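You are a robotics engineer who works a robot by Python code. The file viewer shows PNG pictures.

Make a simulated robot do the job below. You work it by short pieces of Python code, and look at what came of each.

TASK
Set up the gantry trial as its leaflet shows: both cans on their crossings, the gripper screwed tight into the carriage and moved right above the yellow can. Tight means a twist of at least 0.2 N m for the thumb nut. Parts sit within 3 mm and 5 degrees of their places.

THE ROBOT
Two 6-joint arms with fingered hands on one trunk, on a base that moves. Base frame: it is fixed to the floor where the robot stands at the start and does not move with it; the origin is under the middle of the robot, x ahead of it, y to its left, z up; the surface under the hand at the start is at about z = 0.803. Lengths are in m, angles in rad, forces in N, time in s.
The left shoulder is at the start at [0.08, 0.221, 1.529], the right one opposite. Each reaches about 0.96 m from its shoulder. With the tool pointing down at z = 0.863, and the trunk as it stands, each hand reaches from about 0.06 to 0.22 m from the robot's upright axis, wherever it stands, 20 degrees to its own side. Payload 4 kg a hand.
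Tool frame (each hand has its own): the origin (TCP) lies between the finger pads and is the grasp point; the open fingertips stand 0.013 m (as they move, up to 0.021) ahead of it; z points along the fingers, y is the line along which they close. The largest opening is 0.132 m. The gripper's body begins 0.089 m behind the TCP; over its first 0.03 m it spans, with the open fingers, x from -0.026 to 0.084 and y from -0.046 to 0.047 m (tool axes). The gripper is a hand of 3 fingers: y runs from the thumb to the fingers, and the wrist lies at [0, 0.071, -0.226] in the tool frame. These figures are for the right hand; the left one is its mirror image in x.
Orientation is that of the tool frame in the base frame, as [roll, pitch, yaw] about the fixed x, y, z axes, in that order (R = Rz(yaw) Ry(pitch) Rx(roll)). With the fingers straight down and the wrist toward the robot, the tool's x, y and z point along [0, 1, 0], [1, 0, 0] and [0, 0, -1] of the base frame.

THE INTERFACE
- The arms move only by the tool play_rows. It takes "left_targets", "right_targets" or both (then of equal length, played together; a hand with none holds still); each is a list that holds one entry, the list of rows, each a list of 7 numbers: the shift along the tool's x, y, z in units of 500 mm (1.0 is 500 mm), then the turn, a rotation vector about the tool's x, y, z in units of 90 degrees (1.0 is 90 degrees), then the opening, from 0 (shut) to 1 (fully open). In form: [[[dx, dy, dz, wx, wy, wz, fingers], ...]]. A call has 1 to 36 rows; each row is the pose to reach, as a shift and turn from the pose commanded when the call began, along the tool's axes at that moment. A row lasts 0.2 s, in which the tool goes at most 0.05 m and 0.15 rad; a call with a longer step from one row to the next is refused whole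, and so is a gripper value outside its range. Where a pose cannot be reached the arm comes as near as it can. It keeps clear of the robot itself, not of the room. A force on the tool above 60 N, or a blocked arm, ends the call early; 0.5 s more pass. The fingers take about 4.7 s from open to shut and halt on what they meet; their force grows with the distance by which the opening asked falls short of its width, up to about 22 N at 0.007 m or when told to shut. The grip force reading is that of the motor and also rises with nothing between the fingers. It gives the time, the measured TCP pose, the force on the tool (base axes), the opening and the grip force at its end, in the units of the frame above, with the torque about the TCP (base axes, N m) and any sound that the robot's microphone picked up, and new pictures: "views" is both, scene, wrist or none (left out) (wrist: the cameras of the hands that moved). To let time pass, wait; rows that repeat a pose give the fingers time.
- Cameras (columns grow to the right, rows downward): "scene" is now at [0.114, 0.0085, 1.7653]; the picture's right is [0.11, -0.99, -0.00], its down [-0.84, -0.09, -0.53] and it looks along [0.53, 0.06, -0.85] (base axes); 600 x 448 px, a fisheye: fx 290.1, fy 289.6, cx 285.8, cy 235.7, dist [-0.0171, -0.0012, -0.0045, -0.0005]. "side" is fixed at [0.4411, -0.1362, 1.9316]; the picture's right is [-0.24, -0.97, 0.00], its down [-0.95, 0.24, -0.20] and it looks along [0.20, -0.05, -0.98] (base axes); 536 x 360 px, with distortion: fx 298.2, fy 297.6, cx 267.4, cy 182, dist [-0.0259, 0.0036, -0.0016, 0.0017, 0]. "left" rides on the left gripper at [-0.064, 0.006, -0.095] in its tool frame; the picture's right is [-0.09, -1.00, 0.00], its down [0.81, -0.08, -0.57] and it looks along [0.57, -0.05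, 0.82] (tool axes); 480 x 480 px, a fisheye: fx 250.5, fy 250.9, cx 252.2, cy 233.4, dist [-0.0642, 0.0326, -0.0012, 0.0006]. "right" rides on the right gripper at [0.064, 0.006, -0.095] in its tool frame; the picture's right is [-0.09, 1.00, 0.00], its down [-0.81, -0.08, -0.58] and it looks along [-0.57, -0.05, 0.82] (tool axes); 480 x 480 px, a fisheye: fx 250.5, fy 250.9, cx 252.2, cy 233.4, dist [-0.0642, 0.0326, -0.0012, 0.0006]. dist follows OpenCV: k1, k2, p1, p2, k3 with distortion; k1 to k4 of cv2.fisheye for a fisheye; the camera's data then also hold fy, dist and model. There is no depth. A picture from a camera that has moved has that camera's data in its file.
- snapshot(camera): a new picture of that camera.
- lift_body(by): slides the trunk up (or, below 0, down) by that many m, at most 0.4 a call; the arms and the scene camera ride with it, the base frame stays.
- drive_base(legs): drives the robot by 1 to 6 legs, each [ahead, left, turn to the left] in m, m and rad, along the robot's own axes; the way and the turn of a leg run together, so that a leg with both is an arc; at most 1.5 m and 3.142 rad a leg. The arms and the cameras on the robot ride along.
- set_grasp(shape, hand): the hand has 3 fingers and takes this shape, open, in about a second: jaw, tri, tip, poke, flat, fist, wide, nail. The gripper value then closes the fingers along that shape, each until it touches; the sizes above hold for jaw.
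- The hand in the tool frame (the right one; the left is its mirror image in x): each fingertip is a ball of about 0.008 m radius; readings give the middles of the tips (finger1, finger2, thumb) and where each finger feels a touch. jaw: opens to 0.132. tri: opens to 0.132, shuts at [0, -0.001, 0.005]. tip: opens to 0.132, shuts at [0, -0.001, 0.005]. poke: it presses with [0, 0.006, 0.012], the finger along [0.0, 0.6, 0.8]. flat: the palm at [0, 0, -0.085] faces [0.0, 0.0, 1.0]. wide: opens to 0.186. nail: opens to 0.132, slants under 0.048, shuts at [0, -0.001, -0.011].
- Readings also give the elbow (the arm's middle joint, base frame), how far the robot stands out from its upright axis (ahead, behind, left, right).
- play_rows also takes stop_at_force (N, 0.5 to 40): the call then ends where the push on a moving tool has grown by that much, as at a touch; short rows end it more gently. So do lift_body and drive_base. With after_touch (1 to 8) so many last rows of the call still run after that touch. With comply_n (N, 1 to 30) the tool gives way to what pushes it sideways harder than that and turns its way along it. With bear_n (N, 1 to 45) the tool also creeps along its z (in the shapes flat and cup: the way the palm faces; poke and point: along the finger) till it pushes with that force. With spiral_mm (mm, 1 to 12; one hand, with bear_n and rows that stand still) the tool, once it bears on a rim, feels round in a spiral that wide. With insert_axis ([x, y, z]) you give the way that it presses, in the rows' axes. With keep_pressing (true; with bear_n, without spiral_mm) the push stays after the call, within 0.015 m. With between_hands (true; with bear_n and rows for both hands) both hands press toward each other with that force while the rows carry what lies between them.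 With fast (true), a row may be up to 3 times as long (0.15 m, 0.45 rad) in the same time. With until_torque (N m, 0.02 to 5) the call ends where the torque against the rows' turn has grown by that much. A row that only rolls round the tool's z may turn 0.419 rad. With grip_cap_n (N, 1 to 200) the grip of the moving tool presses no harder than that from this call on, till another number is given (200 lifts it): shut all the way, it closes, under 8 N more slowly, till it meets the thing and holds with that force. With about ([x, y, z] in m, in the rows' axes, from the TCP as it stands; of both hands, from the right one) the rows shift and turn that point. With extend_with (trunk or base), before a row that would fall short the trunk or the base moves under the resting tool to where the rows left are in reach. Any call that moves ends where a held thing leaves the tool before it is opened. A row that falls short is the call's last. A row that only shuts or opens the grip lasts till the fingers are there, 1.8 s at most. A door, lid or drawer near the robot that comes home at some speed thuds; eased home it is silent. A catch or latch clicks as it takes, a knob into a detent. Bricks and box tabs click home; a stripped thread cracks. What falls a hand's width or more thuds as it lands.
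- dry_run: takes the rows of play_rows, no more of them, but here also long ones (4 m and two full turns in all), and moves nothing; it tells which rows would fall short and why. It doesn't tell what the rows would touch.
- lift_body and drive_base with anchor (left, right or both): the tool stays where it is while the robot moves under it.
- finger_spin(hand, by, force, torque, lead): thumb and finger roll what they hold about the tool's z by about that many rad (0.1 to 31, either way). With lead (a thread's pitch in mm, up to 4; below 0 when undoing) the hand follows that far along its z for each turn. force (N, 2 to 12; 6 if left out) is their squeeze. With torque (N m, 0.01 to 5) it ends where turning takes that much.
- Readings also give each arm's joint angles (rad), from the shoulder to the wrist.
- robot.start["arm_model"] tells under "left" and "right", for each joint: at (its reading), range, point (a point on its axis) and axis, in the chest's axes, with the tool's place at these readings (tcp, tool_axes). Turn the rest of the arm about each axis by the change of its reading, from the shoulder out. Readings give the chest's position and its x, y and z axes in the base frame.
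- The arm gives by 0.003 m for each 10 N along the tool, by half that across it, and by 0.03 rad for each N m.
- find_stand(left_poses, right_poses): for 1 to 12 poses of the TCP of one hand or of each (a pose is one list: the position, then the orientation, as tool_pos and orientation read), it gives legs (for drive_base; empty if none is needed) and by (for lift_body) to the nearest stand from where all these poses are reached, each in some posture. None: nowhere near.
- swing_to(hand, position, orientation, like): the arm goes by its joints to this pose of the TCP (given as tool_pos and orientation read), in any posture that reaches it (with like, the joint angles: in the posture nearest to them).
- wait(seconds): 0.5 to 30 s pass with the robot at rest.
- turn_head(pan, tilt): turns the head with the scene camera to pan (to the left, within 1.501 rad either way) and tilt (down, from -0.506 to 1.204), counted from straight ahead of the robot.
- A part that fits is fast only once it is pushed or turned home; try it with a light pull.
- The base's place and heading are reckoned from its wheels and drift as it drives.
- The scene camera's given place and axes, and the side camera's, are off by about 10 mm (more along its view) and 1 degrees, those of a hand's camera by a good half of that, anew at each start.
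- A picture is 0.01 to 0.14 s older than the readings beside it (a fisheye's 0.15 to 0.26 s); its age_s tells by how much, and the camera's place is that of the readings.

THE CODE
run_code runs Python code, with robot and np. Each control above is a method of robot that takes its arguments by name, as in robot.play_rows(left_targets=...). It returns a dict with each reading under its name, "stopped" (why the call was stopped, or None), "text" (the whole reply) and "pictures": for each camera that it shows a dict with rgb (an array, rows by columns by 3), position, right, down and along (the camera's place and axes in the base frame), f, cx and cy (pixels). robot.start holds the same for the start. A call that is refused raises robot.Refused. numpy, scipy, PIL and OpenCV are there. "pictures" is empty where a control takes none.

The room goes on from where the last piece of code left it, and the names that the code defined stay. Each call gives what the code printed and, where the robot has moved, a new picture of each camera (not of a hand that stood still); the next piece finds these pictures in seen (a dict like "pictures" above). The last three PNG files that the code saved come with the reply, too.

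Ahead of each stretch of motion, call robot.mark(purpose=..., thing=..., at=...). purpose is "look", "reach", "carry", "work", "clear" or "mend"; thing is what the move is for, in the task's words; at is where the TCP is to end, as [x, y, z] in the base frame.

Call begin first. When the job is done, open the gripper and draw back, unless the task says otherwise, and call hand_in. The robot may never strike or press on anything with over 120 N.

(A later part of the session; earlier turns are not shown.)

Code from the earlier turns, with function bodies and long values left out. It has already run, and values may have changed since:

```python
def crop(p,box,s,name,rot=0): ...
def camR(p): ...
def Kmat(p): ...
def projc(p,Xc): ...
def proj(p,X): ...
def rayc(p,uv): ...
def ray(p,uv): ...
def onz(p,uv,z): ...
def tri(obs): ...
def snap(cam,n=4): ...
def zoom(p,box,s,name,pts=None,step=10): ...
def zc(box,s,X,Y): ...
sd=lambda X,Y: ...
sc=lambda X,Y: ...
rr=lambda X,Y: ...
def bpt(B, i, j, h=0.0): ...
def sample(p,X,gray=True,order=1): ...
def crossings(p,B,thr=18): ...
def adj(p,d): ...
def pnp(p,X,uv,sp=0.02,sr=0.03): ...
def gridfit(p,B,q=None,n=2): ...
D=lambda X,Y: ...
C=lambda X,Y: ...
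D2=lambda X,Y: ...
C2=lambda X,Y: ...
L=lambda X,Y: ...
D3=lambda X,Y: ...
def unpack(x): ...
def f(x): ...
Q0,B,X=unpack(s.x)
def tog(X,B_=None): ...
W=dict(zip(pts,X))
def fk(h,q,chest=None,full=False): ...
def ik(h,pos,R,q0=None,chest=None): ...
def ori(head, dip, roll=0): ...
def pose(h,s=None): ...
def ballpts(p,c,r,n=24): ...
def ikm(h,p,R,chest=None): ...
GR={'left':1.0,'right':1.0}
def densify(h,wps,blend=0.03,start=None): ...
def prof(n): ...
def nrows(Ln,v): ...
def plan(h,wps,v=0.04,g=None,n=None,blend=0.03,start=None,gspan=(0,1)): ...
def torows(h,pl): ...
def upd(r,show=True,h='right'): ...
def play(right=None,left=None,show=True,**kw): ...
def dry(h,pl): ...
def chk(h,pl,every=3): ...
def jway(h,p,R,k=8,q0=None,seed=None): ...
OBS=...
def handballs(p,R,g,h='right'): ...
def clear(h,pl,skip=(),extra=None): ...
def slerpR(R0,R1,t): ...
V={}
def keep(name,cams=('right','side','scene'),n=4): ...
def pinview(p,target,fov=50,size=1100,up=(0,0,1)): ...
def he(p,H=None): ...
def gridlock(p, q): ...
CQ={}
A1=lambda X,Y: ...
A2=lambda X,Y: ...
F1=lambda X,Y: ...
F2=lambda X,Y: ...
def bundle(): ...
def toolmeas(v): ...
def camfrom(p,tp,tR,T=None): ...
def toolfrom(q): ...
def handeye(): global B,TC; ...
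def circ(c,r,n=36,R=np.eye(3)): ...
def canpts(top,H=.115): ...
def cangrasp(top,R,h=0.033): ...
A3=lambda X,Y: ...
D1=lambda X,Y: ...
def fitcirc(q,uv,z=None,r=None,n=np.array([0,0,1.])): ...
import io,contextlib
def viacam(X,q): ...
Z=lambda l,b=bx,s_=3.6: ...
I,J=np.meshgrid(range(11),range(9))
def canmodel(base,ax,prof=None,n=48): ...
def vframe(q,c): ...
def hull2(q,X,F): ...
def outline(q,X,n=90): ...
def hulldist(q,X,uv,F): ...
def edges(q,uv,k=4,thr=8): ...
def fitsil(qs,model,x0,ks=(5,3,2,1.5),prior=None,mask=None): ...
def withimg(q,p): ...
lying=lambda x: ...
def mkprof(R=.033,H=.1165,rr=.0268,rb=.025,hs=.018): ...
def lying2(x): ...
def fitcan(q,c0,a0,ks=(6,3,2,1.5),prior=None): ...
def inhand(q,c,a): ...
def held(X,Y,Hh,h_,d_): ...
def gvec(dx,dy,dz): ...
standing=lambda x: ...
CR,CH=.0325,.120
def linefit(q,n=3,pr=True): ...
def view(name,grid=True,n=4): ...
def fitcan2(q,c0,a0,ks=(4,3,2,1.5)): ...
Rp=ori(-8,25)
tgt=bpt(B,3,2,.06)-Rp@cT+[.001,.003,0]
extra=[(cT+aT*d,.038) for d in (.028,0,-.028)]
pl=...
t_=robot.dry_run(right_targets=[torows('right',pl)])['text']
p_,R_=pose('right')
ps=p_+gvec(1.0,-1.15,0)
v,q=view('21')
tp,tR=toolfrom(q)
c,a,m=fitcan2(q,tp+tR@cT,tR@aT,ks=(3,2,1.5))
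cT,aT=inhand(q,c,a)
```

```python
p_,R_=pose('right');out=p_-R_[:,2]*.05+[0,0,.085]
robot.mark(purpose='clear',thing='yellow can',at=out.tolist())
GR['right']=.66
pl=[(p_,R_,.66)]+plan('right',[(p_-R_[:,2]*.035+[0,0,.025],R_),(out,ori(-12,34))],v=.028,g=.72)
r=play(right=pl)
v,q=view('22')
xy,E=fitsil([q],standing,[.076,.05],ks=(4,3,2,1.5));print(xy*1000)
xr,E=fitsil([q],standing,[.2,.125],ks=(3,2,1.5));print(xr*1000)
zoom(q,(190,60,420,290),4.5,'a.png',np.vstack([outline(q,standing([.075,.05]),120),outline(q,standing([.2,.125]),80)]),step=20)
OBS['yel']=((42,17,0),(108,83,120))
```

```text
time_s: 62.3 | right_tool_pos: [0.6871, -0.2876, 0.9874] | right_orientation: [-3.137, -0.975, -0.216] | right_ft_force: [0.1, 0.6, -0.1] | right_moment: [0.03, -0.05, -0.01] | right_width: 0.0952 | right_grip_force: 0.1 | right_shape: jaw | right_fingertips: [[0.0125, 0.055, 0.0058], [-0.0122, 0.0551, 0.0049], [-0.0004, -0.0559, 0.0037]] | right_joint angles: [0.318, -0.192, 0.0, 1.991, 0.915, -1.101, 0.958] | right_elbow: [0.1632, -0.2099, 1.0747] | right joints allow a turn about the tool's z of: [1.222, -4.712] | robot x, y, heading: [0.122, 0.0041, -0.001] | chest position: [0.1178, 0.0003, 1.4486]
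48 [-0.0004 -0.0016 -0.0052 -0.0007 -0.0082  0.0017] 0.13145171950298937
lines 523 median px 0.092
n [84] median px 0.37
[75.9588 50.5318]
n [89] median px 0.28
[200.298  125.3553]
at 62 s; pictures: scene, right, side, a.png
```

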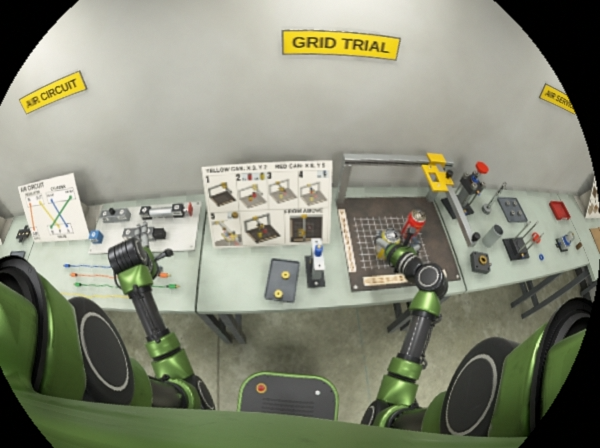

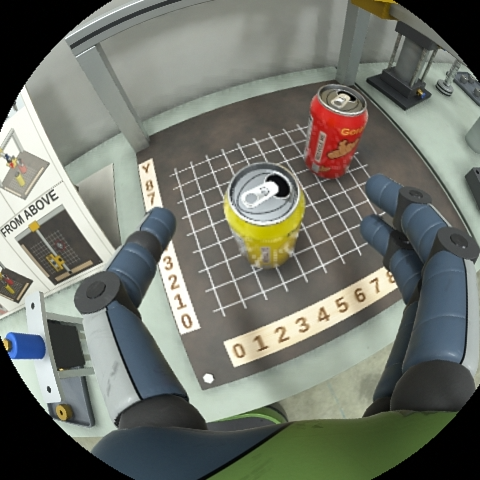

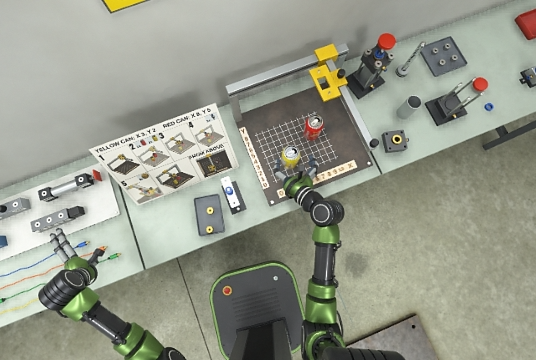

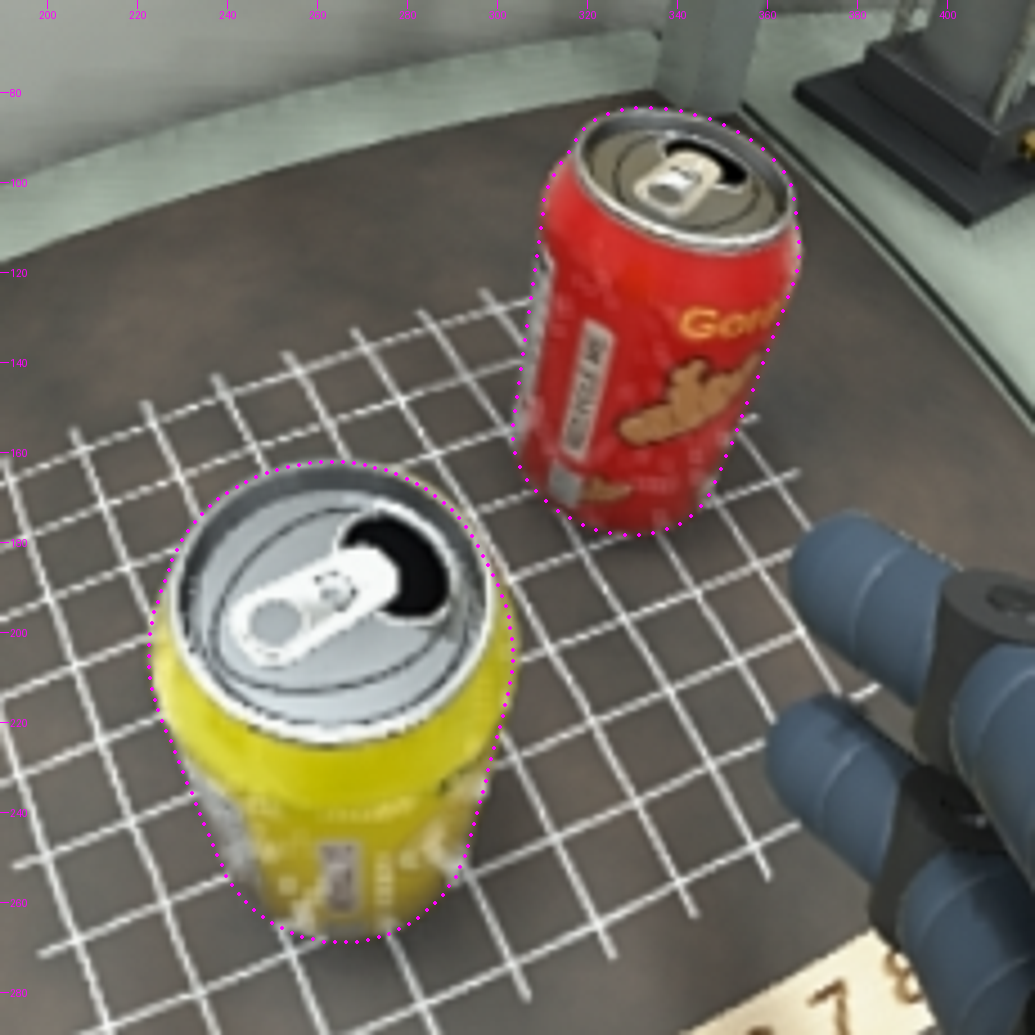

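```python
Rk=ori(-22,55);kn=bpt(B,298/25,198/25,.255)
robot.mark(purpose='reach',thing='carriage',at=kn.tolist())
r=upd(robot.lift_body(by=0.08))
w1=kn-Rk[:,2]*.085+gvec(-25,-45,-5)
pl=plan('right',[([.72,-.33,1.12],ori(-16,42)),(w1,ori(-20,50))],v=.04,g=.45,blend=.06)
clear('right',pl);clear('right',[(kn,Rk,.3)],skip=('knobY',));clear('right',[(kn+gvec(-162,-146,0),Rk,.3)])
t_=robot.dry_run(right_targets=[torows('right',pl)])['text'];print(t_[:60]);assert 'every row' in t_
r=play(right=pl)
v,q=view('23')
zoom(q,(0,0,480,480),2.3,'a.png',step=20)
```

```text
time_s: 63.8 | right_tool_pos: [0.6863, -0.2871, 1.0675] | right_orientation: [-3.137, -0.975, -0.216] | right_ft_force: [0.1, -1.3, 0.3] | right_moment: [0.0, 0.01, 0.03] | right_width: 0.0952 | right_grip_force: 0.1 | right_shape: jaw | right_fingertips: [[0.0125, 0.055, 0.0058], [-0.0122, 0.0551, 0.0049], [-0.0004, -0.0559, 0.0037]] | right_joint angles: [0.316, -0.192, 0.0, 1.988, 0.916, -1.1, 0.956] | right_elbow: [0.1624, -0.2061, 1.1541] | robot x, y, heading: [0.122, 0.0041, -0.001] | chest position: [0.1182, -0.0009, 1.5293]
right 9 rows; ik 0.0 [ 0.5   0.45  0.    1.5   0.8  -1.43  1.26] [('carr', (67, 8, 8)), ('arm', (71, 8, 4)), ('knobY', (91, 8, 0)), ('knobX', (105, 5, 5)), ('yel', (126, 0, 4))]
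right 1 rows; ik 0.0 [ 0.47  0.83  0.    0.69  0.84 -1.15  1.05] [('carr', (-5, 0, 4)), ('arm', (8, 0, 4)), ('beam', (53, 0, 8)), ('postR', (90, 0, 0)), ('press', (103, 0, 0))]
right 1 rows; ik 0.0 [ 0.35  0.16  0.    1.76  0.7  -1.36  1.43] [('carr', (92, 0, 0)), ('arm', (115, 0, 0)), ('yel', (122, 0, 8)), ('knobX', (128, 0, 6)), ('red', (129, 0, 4))]
every row is in reach
right fingertips at the last pose, as 
time_s: 66.9 | right_tool_pos: [0.8189, -0.4594, 1.1301] | right_orientation: [3.137, -0.7, -0.345] | right_ft_force: [0.1, 1.1, 0.2] | right_moment: [-0.01, 0.03, 0.03] | right_width: 0.0597 | right_grip_force: 0.0 | right_shape: jaw | right_fingertips: [[0.012, 0.0379, 0.0054], [-0.0117, 0.0372, 0.0044], [0.0002, -0.0392, 0.0041]] | right_joint angles: [0.504, 0.442, 0.0, 1.529, 0.801, -1.438, 1.267] | right_elbow: [0.3645, -0.3137, 1.2037] | right joints allow a turn about the tool's z of: [1.396, -4.538] | robot x, y, heading: [0.122, 0.0041, -0.001] | chest position: [0.1193, -0.0019, 1.53]
43 [-0.0045  0.0002 -0.006   0.0032 -0.0051 -0.0011] 0.0931904027370456
lines 462 median px 0.077
at 67 s; pictures: scene, right, left, side, a.png
```

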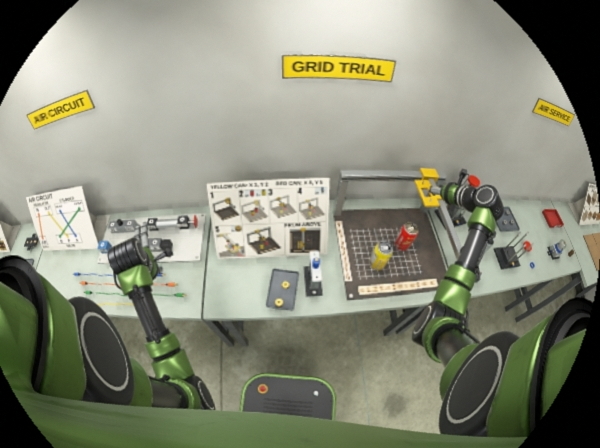

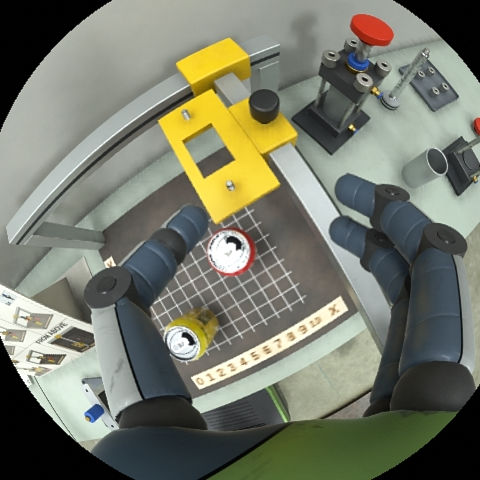

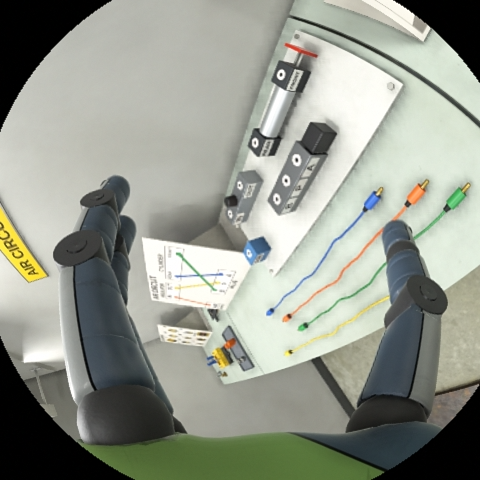

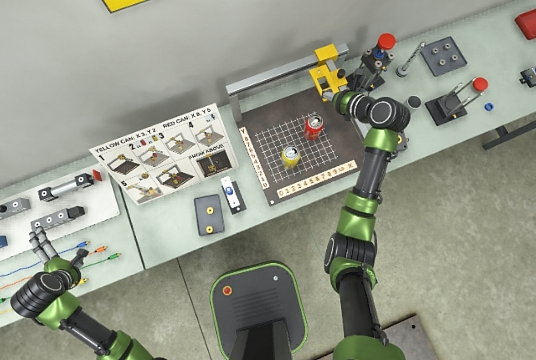

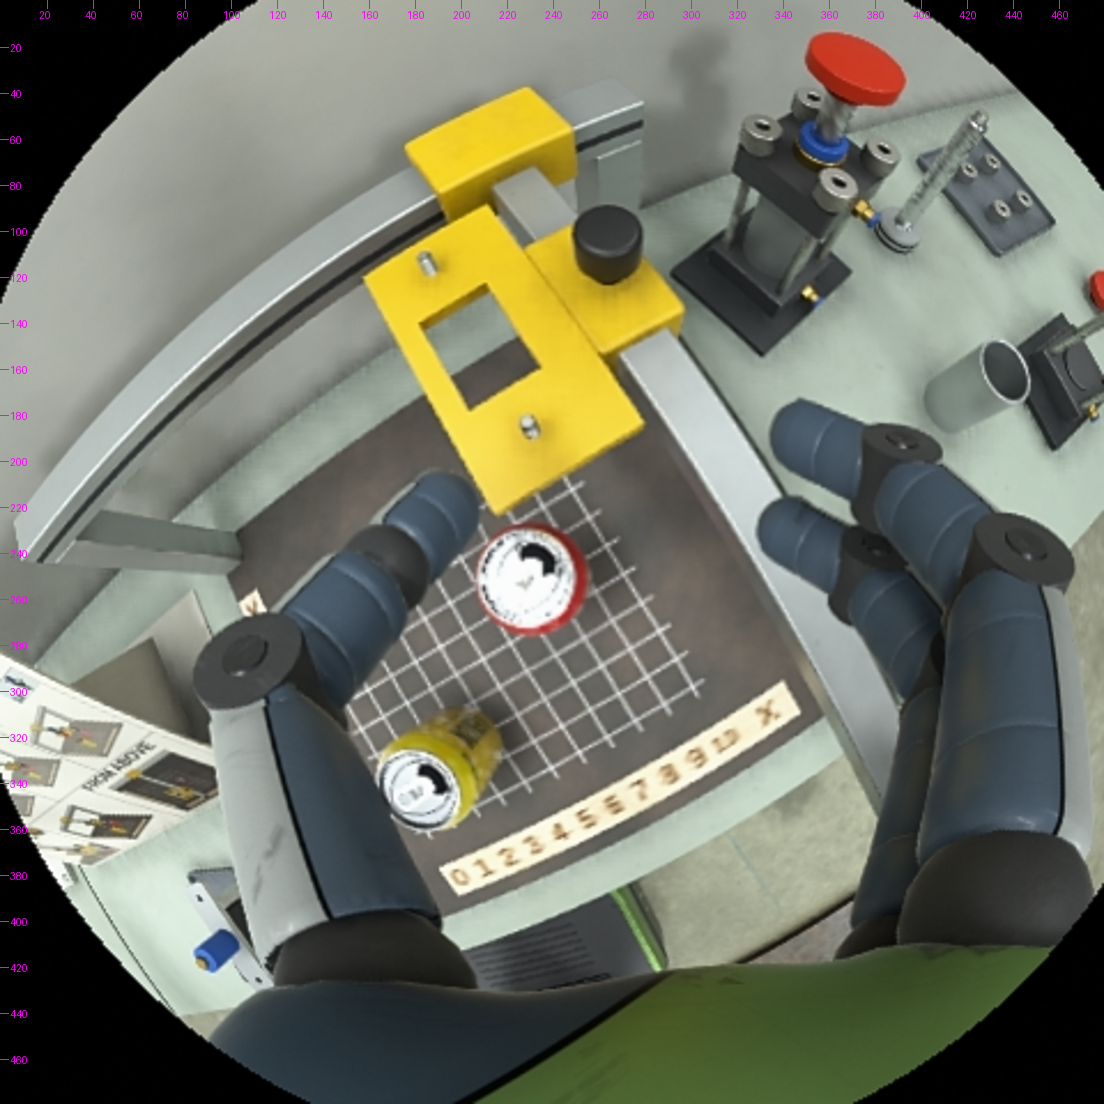

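```python
zoom(q,(150,30,305,230),5.5,'a.png');zoom(V['5']['right'],(365,0,465,70),11,'b.png');zoom(V['1']['side'],(300,35,355,105),15,'c.png',step=5)
```

```text
at 67 s; pictures: a.png, b.png, c.png
```

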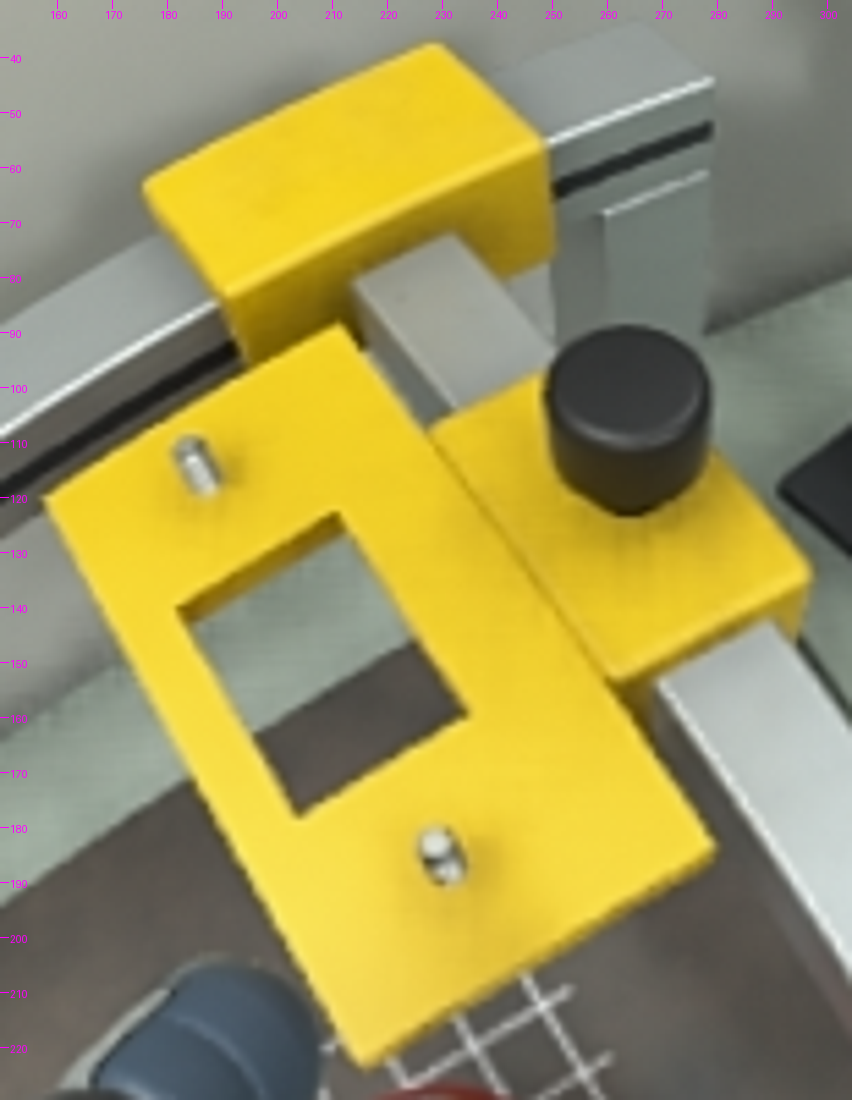

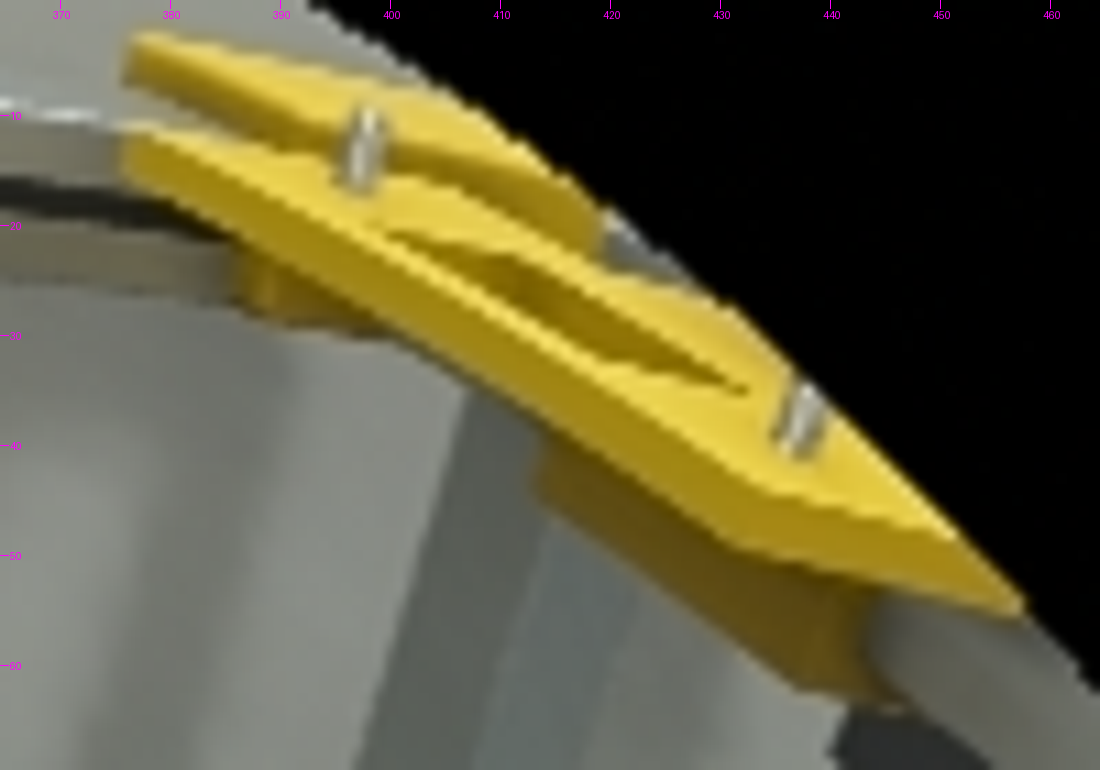

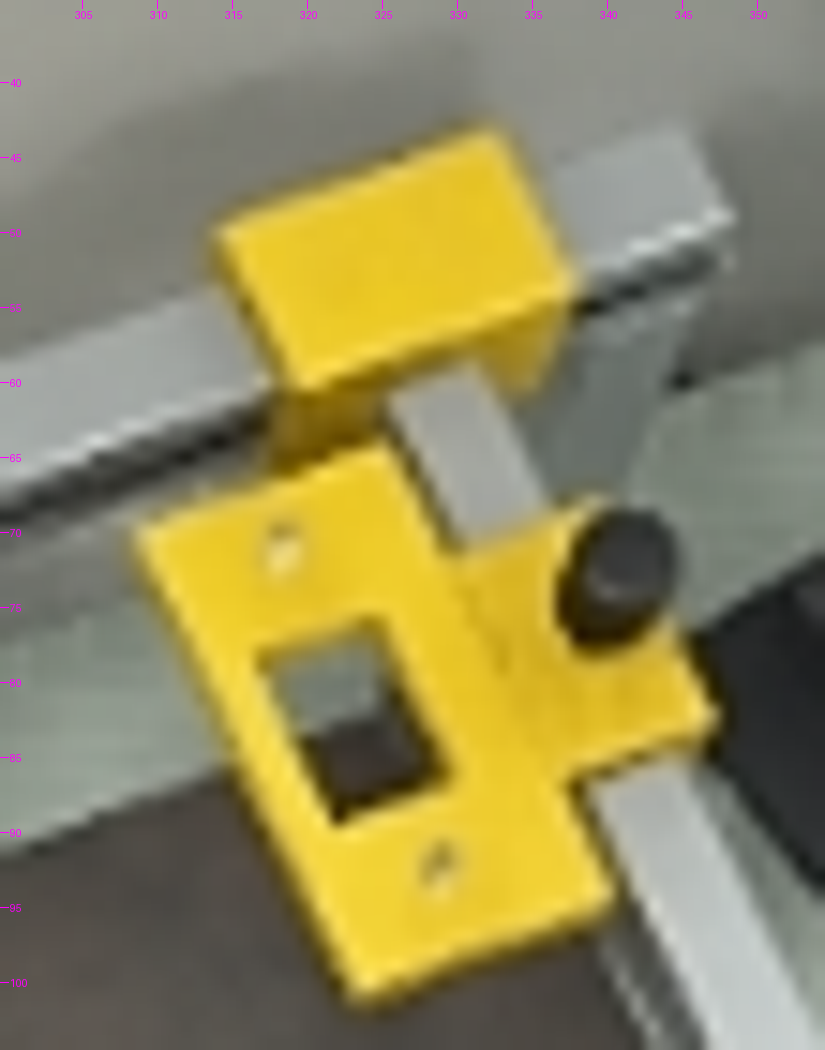

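```python
K=lambda X,Y:(('23','right'),zc((150,30,305,230),5.5,X,Y));K5=lambda X,Y:(('5','right'),zc((365,0,465,70),11,X,Y));KS=lambda X,Y:(('1','side'),zc((300,35,355,105),15,X,Y))
CQ['5','right']=linefit(CQ['5','right'])
obs=dict(plBL=[K(42,498),K5(122,128),KS(138,530)],plFL=[K(360,1062),K5(755,492),KS(358,1000)],plFR=[K(718,845),KS(617,897)],plBR=[K(341,321),KS(383,437)],
 wBL=[K(175,607),KS(256,653),K5(385,230)],wBR=[K(340,511),KS(381,616)],wFL=[K(299,819),KS(335,828)],wFR=[K(471,715),KS(457,781),K5(752,391)],
 sF=[K(190,447),K5(369,108),KS(286,531)],sN=[K(435,843),K5(809,388),KS(444,855)],sFb=[K(205,482),K5(358,190)],sNb=[K(450,869),K5(794,452)],
 knob=[K(628,386),KS(630,557)],beamR=[K(714,78),KS(735,213)],slFL=[K(226,292),KS(297,388)],slFR=[K(547,143),KS(578,283)],cFR=[K(812,572),KS(720,712)])
for n,o in obs.items():
    X,e=tri([(CQ[k],uv) for k,uv in o]);print(n,tog(X).round(1),e)
for h_ in (.236,.24):
    print(h_,{n:tog(onz(q,obs[n][0][1],B[2]+h_)[0])[:2].round(1).tolist() for n in ('plBL','plFL','plFR','plBR','wBL','wBR','wFL','wFR','sFb','sNb','cFR')})
```

```text
lines 588 median px 0.089
plBL [215.5 256.9 236.7] [[-0.1, -0.4], [0.1, 0.0], [-0.1, 0.1]]
plFL [215.1 137.2 236.8] [[-1.4, 0.3], [0.3, 0.6], [0.2, -0.2]]
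plFR [275.9 137.4 237.2] [[-0.9, -0.4], [0.2, 0.1]]
plBR [278.  261.5 230.6] [[-0.0, 0.1], [0.0, -0.0]]
wBL [227.  218.  238.4] [[0.6, -0.5], [0.2, 0.3], [-0.9, -0.6]]
wBR [257.4 219.4 235. ] [[0.0, 0.2], [0.0, -0.1]]
wFL [226.3 174.9 236.4] [[-0.5, -0.8], [0.1, 0.2]]
wFR [255.3 174.7 238.1] [[-1.9, -0.7], [0.3, 0.1], [0.4, 0.5]]
sF [240.8 237.9 250. ] [[-1.4, -0.1], [0.3, 0.5], [0.2, -0.1]]
sN [241.4 156.4 246.1] [[-0.5, -0.5], [0.0, 0.0], [0.1, 0.2]]
sFb [241.1 237.6 238.3] [[0.0, 0.0], [-0.0, -0.0]]
sNb [241.2 154.6 237.8] [[-0.7, -0.3], [0.4, 0.3]]
knob [301.2 199.6 259.9] [[0.1, -0.3], [-0.0, 0.1]]
beamR [375.7 284.2 229.7] [[-0.3, 0.1], [0.1, -0.0]]
slFL [262.5 276.  238. ] [[-0.1, 0.5], [0.1, -0.2]]
slFR [332.1 277.9 235.5] [[-0.1, 0.1], [0.0, -0.0]]
cFR [307.7 162.1 252.3] [[-0.9, -0.5], [0.2, 0.2]]
0.236 {'plBL': [215.3, 257.0], 'plFL': [216.0, 137.0], 'plFR': [276.7, 136.9], 'plBR': [277.0, 257.1], 'wBL': [226.2, 219.6], 'wBR': [257.4, 219.0], 'wFL': [226.3, 174.2], 'wFR': [256.6, 174.2], 'sFb': [241.2, 239.3], 'sNb': [241.6, 154.6], 'cFR': [314.7, 167.7]}
0.24 {'plBL': [215.8, 253.6], 'plFL': [216.4, 136.1], 'plFR': [275.8, 136.0], 'plBR': [276.1, 253.7], 'wBL': [226.4, 216.9], 'wBR': [256.9, 216.4], 'wFL': [226.5, 172.5], 'wFR': [256.2, 172.5], 'sFb': [241.1, 236.2], 'sNb': [241.5, 153.3], 'cFR': [313.1, 166.1]}
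at 67 s; pictures: none, as the robot has not moved
```

```python
kt=onz(q,K(628,386)[1],B[2]+.260)[0];print(tog(kt))
Rk=ori(-28,65);kn=viacam(kt-[0,0,.008],q);pk=kn-Rk@np.array([0,.0018,.0047]);print(kn,pk)
pl=plan('right',[(pk-Rk[:,2]*.035,Rk),(pk,Rk)],v=.025,g=.29,blend=.03)
clear('right',pl,skip=('knobY',));t_=robot.dry_run(right_targets=[torows('right',pl)])['text'];print(t_[:60]);assert 'every row' in t_
robot.mark(purpose='reach',thing='carriage',at=pk.tolist())
r=play(right=pl)
v,q=view('24');tp,tR=toolfrom(q);print(tog(tp),tR.T@(kt-[0,0,.008]-tp)*1000)
zoom(q,(70,90,380,370),3.5,'a.png',proj(q,circ(kt,.011)),step=20)
```

```text
[300.9218 199.2826 260.    ]
[ 0.9177 -0.4991  1.0668] [ 0.9168 -0.4965  1.0711]
right 8 rows; ik 0.0 [ 0.45  1.04  0.    0.36  0.79 -1.09  1.18] [('carr', (2, 7, 4)), ('arm', (14, 7, 4)), ('beam', (47, 7, 8)), ('postR', (87, 7, 8)), ('press', (102, 7, 0))]
every row is in reach
right fingertips at the last pose, as 
time_s: 69.9 | right_tool_pos: [0.9164, -0.4958, 1.0741] | right_orientation: [-3.135, -0.439, -0.492] | right_ft_force: [0.2, -0.2, -0.4] | right_moment: [0.01, 0.01, -0.01] | right_width: 0.0391 | right_grip_force: 0.0 | right_shape: jaw | right_fingertips: [[0.0111, 0.0264, 0.0051], [-0.0125, 0.0265, 0.0057], [0.0008, -0.0276, 0.0035]] | right_joint angles: [0.454, 0.956, 0.0, 0.536, 0.768, -1.157, 1.246] | right_elbow: [0.4941, -0.3624, 1.345] | right joints allow a turn about the tool's z of: [1.222, -0.175] | robot x, y, heading: [0.122, 0.0041, -0.001] | chest position: [0.12, -0.0014, 1.5285]
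18 [-0.0039  0.0012 -0.0053 -0.0002 -0.0012  0.0002] 0.10068063247258063
lines 184 median px 0.076
[297.0766 198.2629 258.2691] [0.1165 2.5576 6.9694]
at 70 s; pictures: scene, right, side, a.png
```

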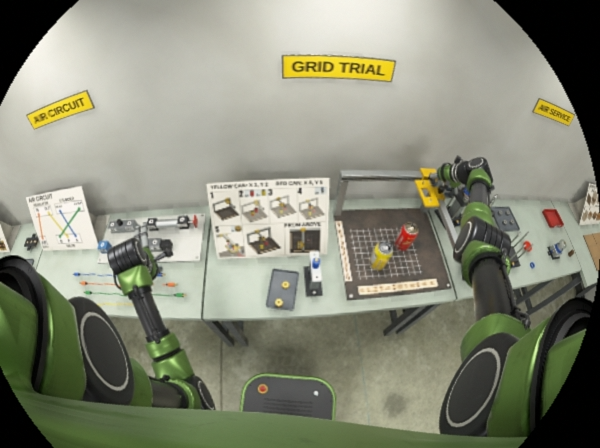

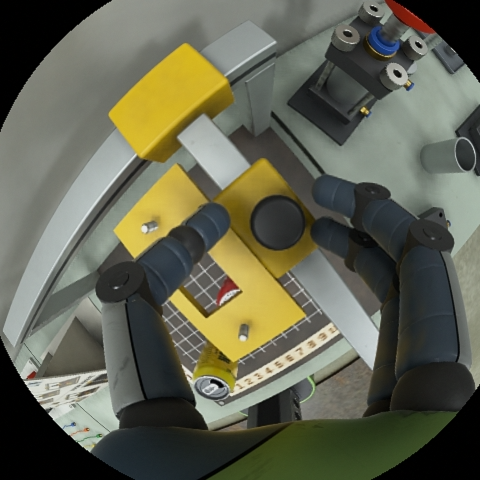

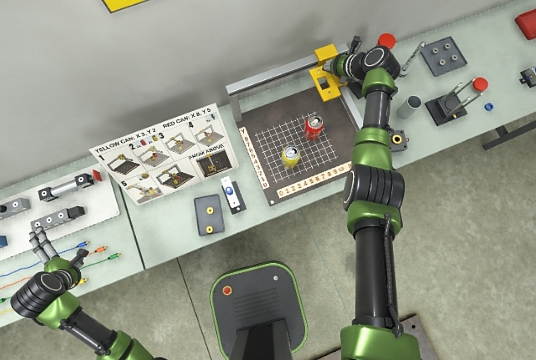

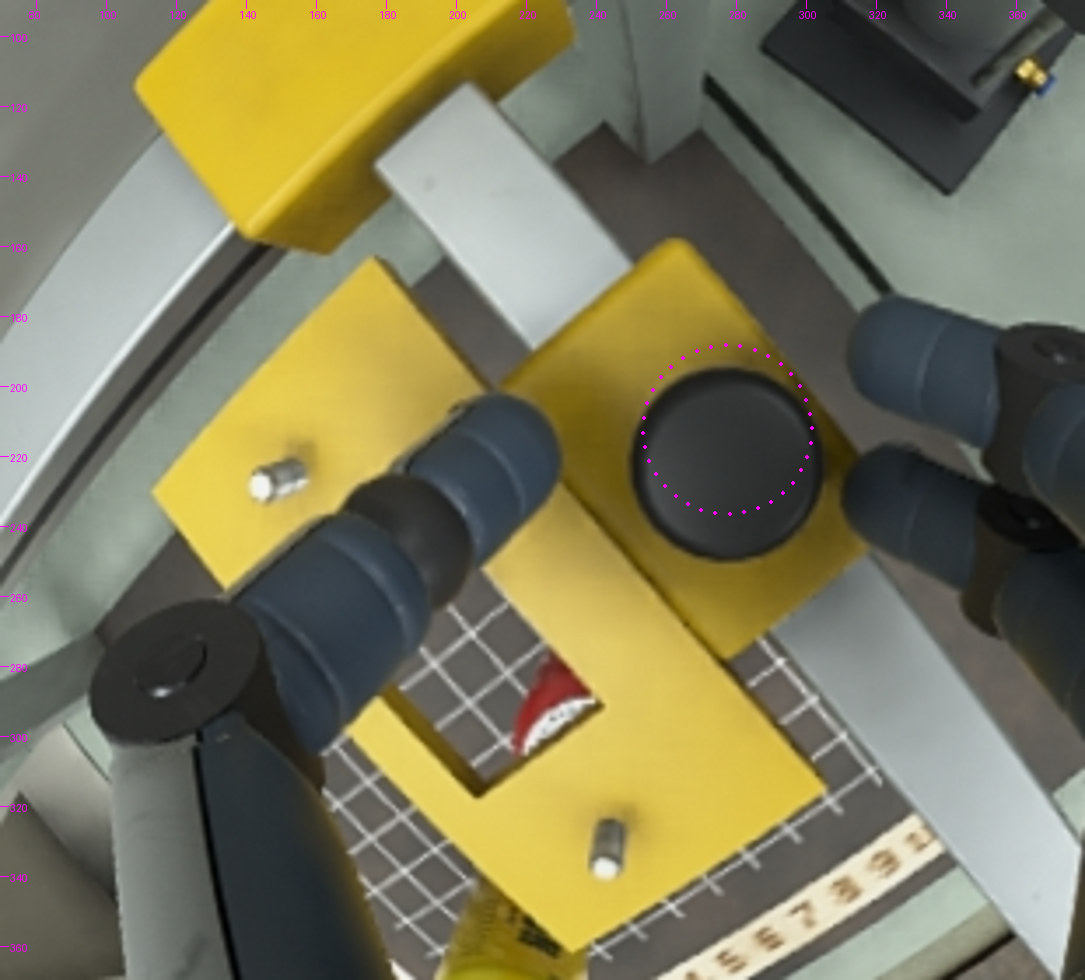

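```python
K24=lambda X,Y:(('24','right'),zc((70,90,380,370),3.5,X,Y))
add=dict(plBL=K24(151,492),plBR=K24(375,255),plFL=K24(574,953),plFR=K24(828,791),wFL=K24(478,798),wFR=K24(605,705),sF=K24(263,487),sN=K24(605,867),knob=K24(727,464),slFL=K24(245,234))
for n,o in add.items():
    oo=[obs[n][0],o]+[a for a in obs[n][1:] if a[0][0]=='5'];X,e=tri([(CQ[k],uv) for k,uv in oo]);print(n,tog(X).round(1),e);W[n]=X
print(fitcirc(q,np.array([K24(*a)[1] for a in [(631,464),(823,464),(727,367),(727,561)]]),z=W['knob'][2]-.002))
print(tR.T@(W['knob']-[0,0,.010]-tp)*1000)
```

```text
plBL [214.9 256.1 237.1] [[-0.5, 0.3], [0.3, -0.6], [0.2, -0.1]]
plBR [276.2 254.9 238.8] [[-0.2, -0.0], [0.4, -0.0]]
plFL [215.5 137.1 237.4] [[-1.0, 0.0], [-0.2, -0.6], [0.7, 0.3]]
plFR [275.8 136.6 238.3] [[-0.5, 0.0], [0.7, -0.1]]
wFL [226.  174.  237.1] [[-0.5, -0.1], [0.6, -0.1]]
wFR [256.  174.5 238. ] [[-1.1, -0.8], [-0.5, 0.3], [0.8, 0.7]]
sF [241.  237.7 250.2] [[-1.2, -0.2], [0.2, -0.2], [0.5, 0.4]]
sN [240.3 154.9 247.4] [[-0.9, 1.3], [-0.0, -2.0], [0.6, -0.4]]
knob [298.6 196.4 264.9] [[-0.6, 0.0], [1.1, -0.2]]
slFL [262.2 273.5 241.7] [[-0.4, -0.1], [0.7, -0.0]]
(array([ 0.9095, -0.4959,  1.0738]), np.float64(0.012336581492608205), array([-0.08, -0.08,  0.08,  0.08]))
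[-1.963   2.3671  2.753 ]
at 70 s; pictures: none, as the robot has not moved
```

```python
p_,R_=pose('right');pk=p_+R_@np.array([-.0026*.906,.0004,-.0026*.423])-[0,0,.002]
r=play(right=[(pk,R_,.26),(pk,R_,.06)],grip_cap_n=18)
dG=gvec(-165.3,-146,0);p_,R_=pose('right')
robot.mark(purpose='work',thing='carriage',at=(p_+dG).tolist())
r=play(right=[(p_+dG*t,R_,.06) for t in (.01,.03,.05,.07)],stop_at_force=20)
v,q=view('25');tp,tR=toolfrom(q);print(tog(tp))
zoom(q,(70,90,380,370),3.5,'a.png',step=20)
```

```text
time_s: 71.4 | right_tool_pos: [0.9141, -0.4959, 1.0702] | right_orientation: [-3.135, -0.439, -0.494] | right_ft_force: [0.3, -0.2, 0.4] | right_moment: [-0.05, 0.06, -0.05] | right_width: 0.0187 | right_grip_force: 12.6 | right_shape: jaw | right_fingertips: [[0.0122, 0.0169, 0.0054], [-0.0115, 0.0172, 0.005], [0.0002, -0.0164, 0.0031]] | right_touch: [[0.0092, 0.0121, 0.0045], [-0.0077, 0.0128, 0.0055], [0.0014, -0.0104, 0.0035]] | right_joint angles: [0.454, 0.944, 0.0, 0.553, 0.764, -1.161, 1.251] | right_elbow: [0.4865, -0.3661, 1.342] | right joints allow a turn about the tool's z of: [1.222, -0.175] | robot x, y, heading: [0.122, 0.0041, -0.001] | chest position: [0.1203, -0.0017, 1.5285]
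time_s: 72.7 | right_tool_pos: [0.9052, -0.4867, 1.071] | right_orientation: [-3.135, -0.439, -0.495] | right_ft_force: [3.7, -2.7, -0.1] | right_moment: [-0.01, 0.02, 0.0] | right_width: 0.018 | right_grip_force: 17.7 | right_shape: jaw | right_fingertips: [[0.0122, 0.0169, 0.0054], [-0.0115, 0.0172, 0.005], [0.0002, -0.0164, 0.0031]] | right_touch: [[0.0089, 0.0115, 0.0042], [-0.008, 0.0116, 0.0066], [0.0012, -0.0099, 0.0042]] | right_joint angles: [0.449, 0.852, 0.0, 0.735, 0.738, -1.22, 1.319] | right_elbow: [0.4748, -0.3573, 1.3127] | right joints allow a turn about the tool's z of: [1.222, -0.349] | robot x, y, heading: [0.122, 0.0041, -0.001] | chest position: [0.1207, -0.0018, 1.5286]
5 [-0.0039  0.0002 -0.0057  0.0012  0.0005  0.0018] 0.13963121355768637
lines 111 median px 0.058
[287.5316 188.0342 255.3757]
at 73 s; pictures: scene, right, side, a.png
```

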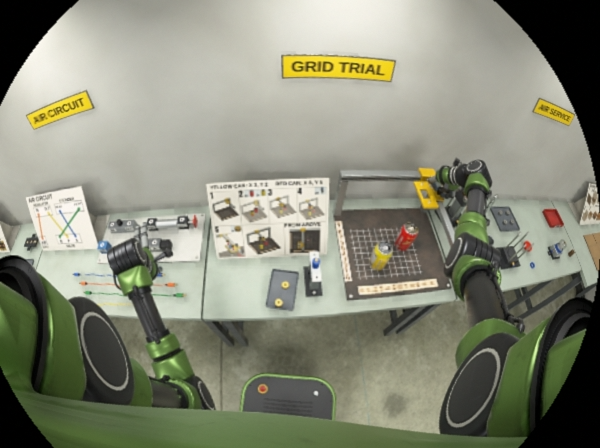

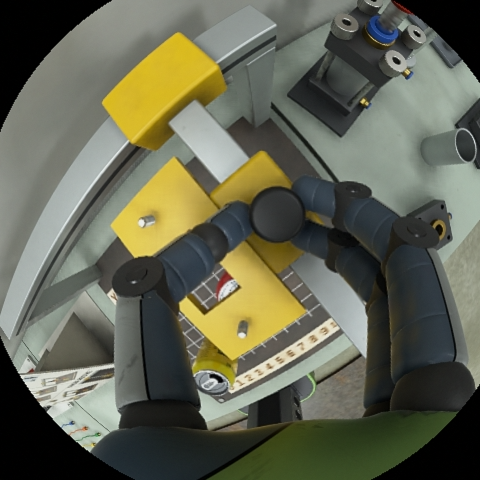

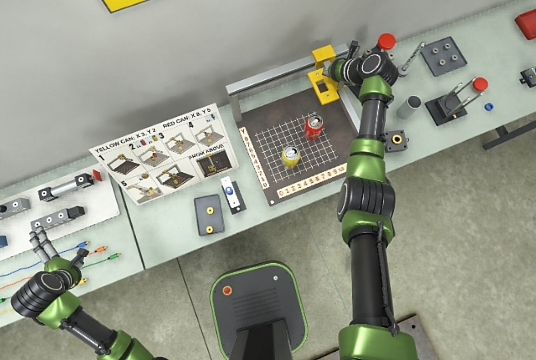

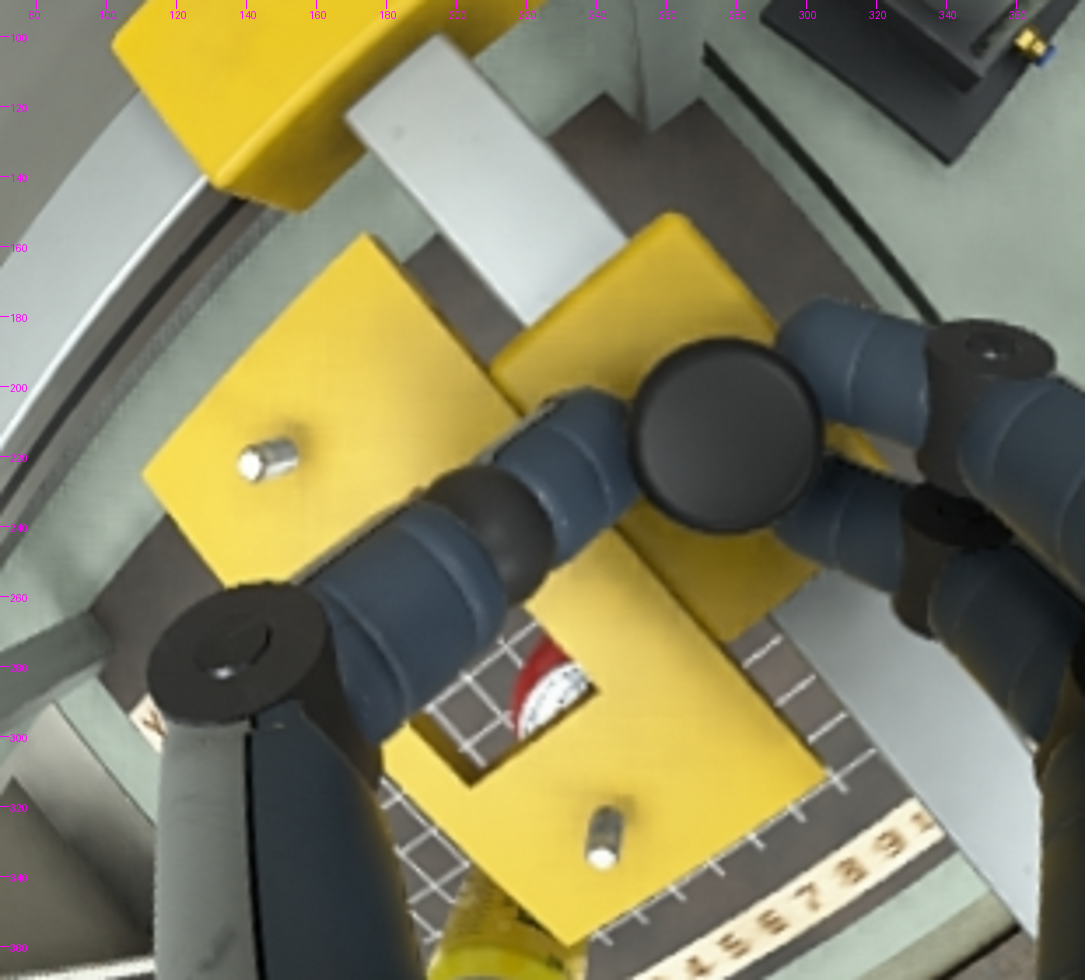

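```python
p_,R_=pose('right');pl=plan('right',[(p_+dG*.89,R_)],v=.018)
t_=robot.dry_run(right_targets=[torows('right',pl)])['text'];assert 'every row' in t_,t_
r=play(right=pl)
v,q=view('26',grid=False)
q0=adj(q,np.array([-.001,0,-.005,0,0,0]))
zoom(q,(0,0,480,480),2.3,'a.png',proj(q0,bpt(B,I.ravel(),J.ravel())),step=20)
zoom(v['side'],(220,40,380,210),6,'b.png');zoom(v['scene'],(320,155,470,310),7,'c.png')
```

```text
time_s: 75.8 | right_tool_pos: [0.7545, -0.3577, 1.0714] | right_orientation: [-3.139, -0.439, -0.492] | right_ft_force: [4.6, -3.4, -0.1] | right_moment: [-0.05, 0.01, 0.0] | right_width: 0.018 | right_grip_force: 17.6 | right_shape: jaw | right_fingertips: [[0.0122, 0.0169, 0.0054], [-0.0115, 0.0172, 0.005], [0.0002, -0.0164, 0.0031]] | right_touch: [[0.0085, 0.012, 0.0039], [-0.0076, 0.0121, 0.0062], [0.0016, -0.0103, 0.0045]] | right_joint angles: [0.339, 0.258, 0.0, 1.719, 0.635, -1.456, 1.658] | right_elbow: [0.3234, -0.268, 1.1737] | right joints allow a turn about the tool's z of: [1.222, -0.873] | robot x, y, heading: [0.122, 0.0041, -0.001] | chest position: [0.1193, -0.001, 1.5274]
at 76 s; pictures: scene, right, side, a.png, b.png, c.png
```

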